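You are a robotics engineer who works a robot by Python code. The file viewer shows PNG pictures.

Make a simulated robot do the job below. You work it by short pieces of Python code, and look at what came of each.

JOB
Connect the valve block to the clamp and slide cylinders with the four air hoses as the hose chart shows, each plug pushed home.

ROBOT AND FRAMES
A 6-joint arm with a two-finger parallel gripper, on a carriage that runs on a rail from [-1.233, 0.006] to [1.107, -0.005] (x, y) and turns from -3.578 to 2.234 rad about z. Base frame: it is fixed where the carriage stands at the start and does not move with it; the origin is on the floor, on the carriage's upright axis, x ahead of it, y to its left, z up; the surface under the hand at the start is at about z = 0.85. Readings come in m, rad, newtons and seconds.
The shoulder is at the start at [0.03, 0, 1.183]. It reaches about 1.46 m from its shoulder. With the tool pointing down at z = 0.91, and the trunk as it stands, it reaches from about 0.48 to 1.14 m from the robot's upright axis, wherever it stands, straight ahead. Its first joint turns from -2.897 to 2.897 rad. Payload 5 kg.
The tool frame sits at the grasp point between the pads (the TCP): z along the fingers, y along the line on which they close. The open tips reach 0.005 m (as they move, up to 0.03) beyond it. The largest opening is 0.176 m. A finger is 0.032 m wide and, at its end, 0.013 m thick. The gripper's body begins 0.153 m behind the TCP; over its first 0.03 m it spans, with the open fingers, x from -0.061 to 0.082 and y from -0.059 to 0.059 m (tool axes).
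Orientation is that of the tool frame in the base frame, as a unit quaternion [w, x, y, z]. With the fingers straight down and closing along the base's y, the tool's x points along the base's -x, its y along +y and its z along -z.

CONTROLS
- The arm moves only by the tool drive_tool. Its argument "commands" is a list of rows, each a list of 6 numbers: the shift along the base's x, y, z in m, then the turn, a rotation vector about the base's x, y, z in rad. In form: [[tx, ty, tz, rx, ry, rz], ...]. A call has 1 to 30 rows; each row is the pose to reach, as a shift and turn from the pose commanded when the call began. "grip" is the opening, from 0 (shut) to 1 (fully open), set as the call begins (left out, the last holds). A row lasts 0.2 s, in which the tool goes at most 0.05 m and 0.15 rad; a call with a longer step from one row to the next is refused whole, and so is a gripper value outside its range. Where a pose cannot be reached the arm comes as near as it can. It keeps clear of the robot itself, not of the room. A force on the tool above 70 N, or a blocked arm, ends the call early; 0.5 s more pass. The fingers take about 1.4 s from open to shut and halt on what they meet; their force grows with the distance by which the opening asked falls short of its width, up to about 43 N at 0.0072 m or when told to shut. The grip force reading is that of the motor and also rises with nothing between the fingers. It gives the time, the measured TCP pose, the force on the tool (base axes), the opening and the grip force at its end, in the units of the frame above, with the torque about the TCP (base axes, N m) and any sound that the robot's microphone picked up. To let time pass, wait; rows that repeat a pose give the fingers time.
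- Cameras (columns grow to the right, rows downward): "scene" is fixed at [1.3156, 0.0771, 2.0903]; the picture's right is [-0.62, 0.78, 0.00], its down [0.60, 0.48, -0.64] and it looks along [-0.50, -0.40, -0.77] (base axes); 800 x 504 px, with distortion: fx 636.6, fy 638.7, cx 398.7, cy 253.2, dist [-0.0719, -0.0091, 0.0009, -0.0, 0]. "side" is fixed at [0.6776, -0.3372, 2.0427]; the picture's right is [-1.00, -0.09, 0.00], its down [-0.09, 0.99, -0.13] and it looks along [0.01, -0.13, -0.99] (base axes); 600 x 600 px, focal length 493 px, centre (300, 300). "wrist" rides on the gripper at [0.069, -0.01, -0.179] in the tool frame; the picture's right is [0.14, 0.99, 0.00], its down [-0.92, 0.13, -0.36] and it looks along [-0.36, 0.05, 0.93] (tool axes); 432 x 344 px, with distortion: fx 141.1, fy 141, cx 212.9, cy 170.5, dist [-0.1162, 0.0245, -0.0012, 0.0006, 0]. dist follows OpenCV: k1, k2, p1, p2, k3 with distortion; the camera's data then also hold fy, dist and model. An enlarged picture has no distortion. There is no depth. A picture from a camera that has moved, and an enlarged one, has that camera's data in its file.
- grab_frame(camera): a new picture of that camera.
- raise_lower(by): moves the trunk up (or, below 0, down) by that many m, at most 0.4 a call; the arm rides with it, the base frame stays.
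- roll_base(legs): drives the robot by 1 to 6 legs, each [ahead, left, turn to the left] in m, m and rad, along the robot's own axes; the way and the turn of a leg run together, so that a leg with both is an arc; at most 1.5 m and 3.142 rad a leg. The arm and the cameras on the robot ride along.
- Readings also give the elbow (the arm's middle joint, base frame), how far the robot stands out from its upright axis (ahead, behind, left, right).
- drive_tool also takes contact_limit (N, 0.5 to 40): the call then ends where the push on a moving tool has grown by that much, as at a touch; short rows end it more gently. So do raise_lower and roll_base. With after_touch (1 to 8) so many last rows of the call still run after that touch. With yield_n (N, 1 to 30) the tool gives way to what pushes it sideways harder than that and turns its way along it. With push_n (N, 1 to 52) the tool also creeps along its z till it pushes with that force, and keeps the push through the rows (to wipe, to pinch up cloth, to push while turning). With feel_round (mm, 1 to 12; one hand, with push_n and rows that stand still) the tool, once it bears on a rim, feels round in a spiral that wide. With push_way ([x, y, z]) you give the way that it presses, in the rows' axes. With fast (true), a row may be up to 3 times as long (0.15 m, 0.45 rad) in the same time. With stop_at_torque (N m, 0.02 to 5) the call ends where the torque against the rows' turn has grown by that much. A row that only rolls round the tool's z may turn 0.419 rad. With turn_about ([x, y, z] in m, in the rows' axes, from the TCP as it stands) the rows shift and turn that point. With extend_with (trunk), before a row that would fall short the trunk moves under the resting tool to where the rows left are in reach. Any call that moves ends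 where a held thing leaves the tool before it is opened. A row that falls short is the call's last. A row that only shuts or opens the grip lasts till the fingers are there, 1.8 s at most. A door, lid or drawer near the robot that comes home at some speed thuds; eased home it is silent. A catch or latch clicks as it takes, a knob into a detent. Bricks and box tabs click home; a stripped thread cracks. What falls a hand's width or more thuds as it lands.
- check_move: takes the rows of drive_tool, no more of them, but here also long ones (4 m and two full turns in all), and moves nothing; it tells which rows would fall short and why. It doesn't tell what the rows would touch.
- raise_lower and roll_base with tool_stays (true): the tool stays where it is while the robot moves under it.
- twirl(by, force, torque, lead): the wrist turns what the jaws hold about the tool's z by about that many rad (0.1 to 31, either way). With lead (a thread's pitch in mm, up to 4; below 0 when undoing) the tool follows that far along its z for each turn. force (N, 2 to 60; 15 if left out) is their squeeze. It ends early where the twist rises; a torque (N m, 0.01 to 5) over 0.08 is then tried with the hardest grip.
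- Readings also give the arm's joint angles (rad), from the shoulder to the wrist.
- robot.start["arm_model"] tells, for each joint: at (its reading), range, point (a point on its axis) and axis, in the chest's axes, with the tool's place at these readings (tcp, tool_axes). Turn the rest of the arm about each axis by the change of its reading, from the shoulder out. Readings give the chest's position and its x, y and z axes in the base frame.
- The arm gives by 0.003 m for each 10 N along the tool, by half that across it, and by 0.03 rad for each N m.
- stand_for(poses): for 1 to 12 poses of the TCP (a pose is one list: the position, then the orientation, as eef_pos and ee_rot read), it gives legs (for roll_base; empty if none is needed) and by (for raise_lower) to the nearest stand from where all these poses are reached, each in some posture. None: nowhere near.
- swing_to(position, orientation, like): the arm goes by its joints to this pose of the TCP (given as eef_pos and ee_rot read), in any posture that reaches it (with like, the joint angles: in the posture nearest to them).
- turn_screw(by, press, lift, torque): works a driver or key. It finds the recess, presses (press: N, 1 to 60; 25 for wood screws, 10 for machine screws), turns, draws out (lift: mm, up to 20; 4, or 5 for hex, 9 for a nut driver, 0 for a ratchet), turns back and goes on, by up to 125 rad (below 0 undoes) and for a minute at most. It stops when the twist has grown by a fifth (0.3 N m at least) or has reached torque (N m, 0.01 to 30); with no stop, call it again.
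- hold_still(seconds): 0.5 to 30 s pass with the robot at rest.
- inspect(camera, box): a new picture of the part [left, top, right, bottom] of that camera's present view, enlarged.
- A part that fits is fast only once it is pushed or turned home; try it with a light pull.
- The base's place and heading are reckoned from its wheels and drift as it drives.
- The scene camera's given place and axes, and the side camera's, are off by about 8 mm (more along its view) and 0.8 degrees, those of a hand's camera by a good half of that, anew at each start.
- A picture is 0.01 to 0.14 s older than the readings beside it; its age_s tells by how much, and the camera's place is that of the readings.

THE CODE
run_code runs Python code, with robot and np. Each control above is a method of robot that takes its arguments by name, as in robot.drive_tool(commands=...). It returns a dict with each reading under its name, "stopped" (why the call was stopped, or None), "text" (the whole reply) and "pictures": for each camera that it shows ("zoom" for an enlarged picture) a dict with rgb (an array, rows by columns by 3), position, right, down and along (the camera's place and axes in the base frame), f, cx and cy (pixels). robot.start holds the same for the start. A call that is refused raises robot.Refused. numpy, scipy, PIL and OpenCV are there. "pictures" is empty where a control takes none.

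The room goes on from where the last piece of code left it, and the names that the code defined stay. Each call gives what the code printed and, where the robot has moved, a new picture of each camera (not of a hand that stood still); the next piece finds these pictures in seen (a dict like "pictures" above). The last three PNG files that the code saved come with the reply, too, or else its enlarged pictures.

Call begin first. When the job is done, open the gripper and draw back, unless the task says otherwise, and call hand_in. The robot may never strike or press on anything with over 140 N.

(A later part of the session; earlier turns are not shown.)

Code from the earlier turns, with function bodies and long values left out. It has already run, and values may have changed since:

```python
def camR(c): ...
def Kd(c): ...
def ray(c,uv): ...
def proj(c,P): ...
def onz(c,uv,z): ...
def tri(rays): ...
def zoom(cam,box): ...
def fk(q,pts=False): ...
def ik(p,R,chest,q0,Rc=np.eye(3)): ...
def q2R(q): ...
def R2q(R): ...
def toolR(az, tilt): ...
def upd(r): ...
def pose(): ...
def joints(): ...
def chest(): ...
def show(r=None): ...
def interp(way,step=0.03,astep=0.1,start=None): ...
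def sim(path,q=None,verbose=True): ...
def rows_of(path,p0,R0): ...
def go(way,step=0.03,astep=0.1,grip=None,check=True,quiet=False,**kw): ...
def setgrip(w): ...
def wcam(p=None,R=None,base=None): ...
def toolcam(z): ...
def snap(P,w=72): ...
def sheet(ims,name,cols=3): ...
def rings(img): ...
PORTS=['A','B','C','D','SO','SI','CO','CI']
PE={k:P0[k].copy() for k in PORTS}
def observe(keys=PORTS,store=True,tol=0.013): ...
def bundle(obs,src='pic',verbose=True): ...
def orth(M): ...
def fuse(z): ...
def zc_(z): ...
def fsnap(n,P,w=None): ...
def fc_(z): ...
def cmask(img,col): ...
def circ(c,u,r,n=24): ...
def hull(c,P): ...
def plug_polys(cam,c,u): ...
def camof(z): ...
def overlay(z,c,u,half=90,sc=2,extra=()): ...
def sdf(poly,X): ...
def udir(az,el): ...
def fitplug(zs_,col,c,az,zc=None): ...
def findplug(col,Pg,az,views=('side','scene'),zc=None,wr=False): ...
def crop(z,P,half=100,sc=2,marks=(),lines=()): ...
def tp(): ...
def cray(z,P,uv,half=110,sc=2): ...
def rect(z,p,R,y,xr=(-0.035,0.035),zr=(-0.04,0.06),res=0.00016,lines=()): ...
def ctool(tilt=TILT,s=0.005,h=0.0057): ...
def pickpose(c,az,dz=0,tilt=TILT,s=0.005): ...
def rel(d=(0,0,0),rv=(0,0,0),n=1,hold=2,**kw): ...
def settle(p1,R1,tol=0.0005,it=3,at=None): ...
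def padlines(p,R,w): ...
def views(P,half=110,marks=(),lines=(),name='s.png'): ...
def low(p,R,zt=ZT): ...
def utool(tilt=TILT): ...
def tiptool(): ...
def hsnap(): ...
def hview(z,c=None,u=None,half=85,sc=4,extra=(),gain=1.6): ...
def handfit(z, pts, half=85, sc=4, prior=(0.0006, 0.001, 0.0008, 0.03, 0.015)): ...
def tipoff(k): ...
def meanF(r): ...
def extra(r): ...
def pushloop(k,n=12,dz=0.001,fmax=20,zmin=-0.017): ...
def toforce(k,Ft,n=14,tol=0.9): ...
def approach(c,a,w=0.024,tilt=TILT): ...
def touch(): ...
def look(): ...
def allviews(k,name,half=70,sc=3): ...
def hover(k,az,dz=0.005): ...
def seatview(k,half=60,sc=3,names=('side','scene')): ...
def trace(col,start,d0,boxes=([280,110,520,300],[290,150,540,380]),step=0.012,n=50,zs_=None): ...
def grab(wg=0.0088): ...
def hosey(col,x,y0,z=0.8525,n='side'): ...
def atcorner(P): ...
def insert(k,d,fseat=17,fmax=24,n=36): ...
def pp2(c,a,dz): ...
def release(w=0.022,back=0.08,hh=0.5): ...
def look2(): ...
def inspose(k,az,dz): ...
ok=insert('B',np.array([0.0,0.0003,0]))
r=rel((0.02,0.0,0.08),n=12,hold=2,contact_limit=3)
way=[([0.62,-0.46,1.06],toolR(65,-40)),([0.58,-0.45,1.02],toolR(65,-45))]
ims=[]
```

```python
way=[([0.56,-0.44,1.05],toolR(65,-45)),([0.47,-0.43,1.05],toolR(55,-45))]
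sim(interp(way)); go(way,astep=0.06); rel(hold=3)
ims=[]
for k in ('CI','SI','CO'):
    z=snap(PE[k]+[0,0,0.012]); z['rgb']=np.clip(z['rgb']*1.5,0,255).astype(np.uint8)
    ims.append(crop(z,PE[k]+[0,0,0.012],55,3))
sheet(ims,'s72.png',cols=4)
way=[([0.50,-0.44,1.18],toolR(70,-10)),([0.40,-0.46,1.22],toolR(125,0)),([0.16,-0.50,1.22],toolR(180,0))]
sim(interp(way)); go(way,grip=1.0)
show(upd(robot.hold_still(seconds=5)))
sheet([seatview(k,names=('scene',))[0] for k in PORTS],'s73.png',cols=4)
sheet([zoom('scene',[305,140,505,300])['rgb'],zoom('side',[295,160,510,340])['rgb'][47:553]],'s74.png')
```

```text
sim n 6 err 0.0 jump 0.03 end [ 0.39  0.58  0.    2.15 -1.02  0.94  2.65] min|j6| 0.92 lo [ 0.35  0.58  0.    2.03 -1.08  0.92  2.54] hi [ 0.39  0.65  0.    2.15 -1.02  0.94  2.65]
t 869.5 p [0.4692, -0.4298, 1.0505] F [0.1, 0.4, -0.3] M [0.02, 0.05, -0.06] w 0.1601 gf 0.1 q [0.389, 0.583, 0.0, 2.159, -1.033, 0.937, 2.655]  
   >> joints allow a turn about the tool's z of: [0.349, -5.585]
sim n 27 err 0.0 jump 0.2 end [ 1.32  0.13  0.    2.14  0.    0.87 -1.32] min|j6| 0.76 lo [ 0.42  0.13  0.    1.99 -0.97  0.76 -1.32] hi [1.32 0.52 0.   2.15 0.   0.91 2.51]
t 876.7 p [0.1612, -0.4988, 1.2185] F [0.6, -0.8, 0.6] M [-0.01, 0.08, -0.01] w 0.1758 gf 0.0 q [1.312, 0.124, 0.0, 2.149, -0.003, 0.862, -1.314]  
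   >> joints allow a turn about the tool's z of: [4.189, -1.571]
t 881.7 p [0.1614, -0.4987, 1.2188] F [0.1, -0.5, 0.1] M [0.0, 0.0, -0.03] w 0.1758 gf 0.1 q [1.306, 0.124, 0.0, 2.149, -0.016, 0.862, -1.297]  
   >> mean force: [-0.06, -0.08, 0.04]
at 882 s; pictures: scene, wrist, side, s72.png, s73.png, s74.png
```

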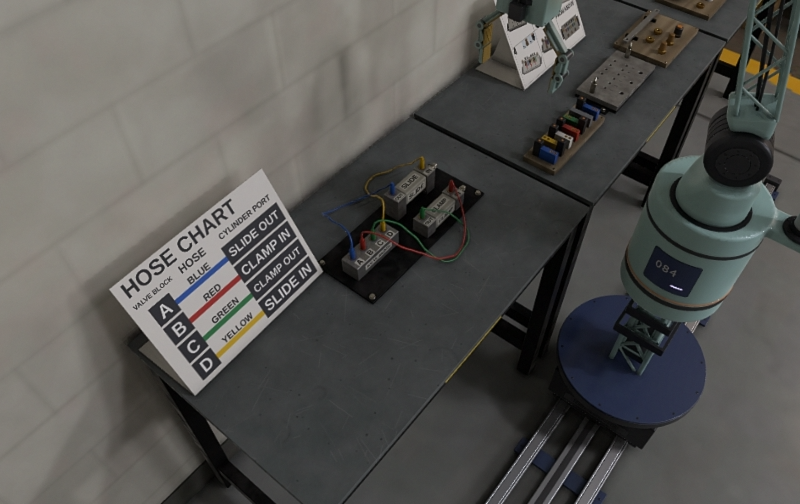

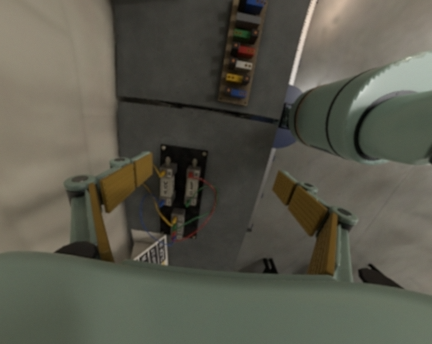

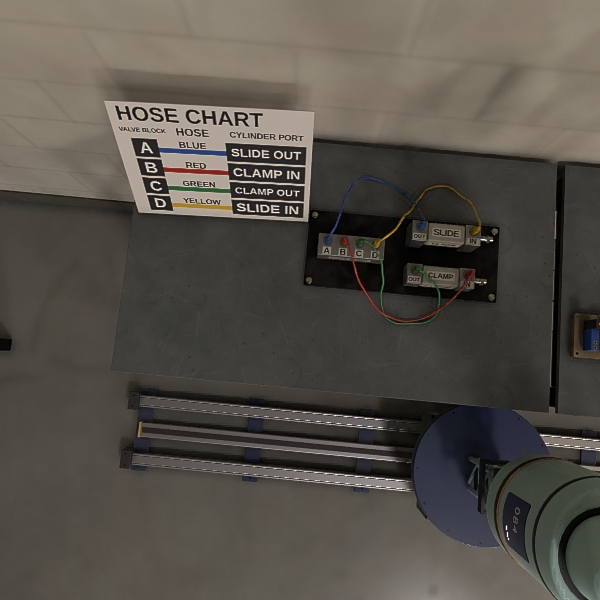

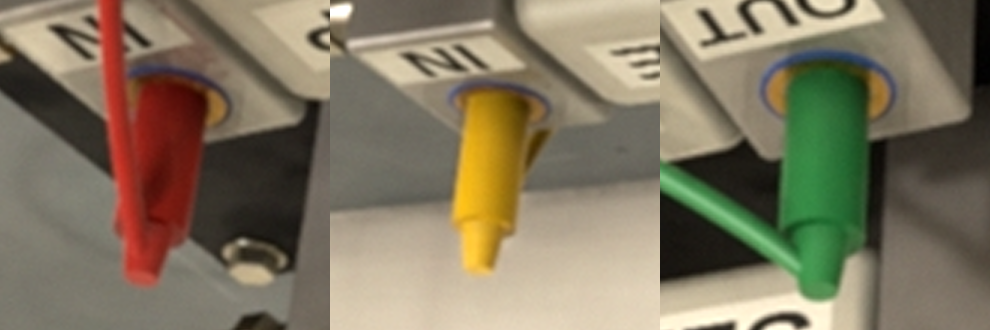

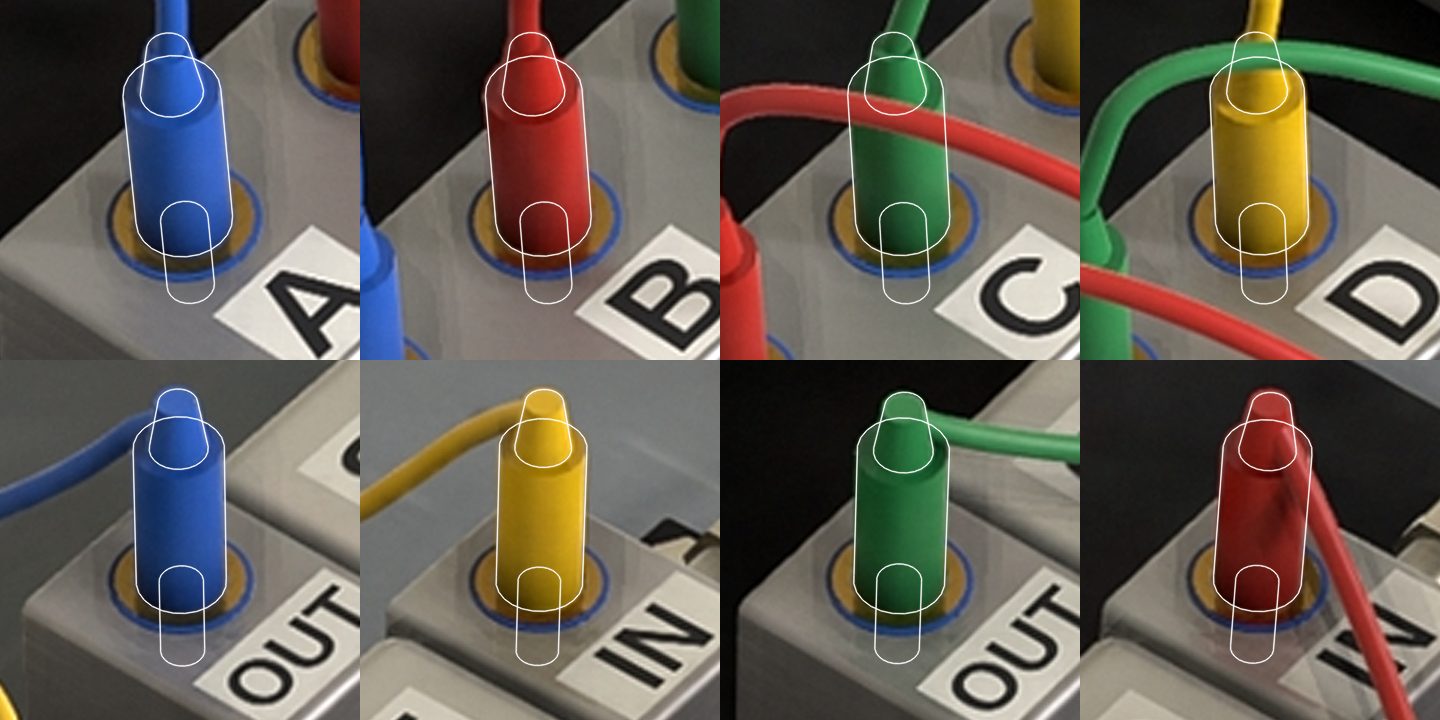

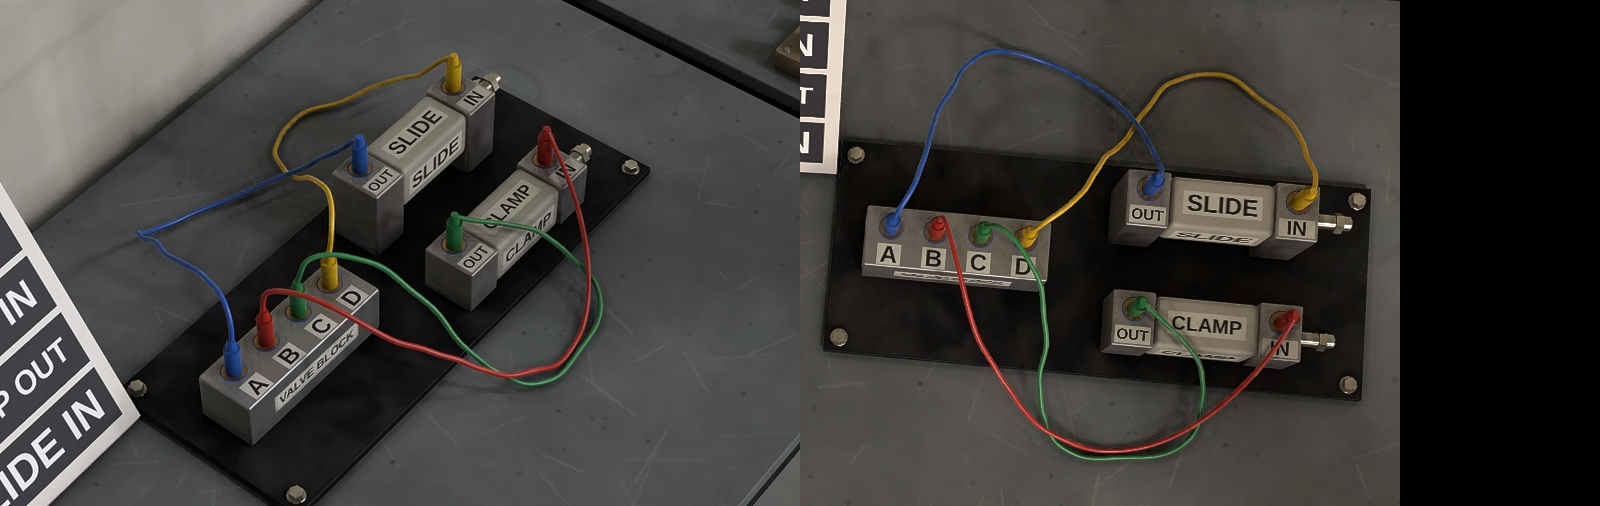

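Request:
hand_in()

```text
Handed in.
```

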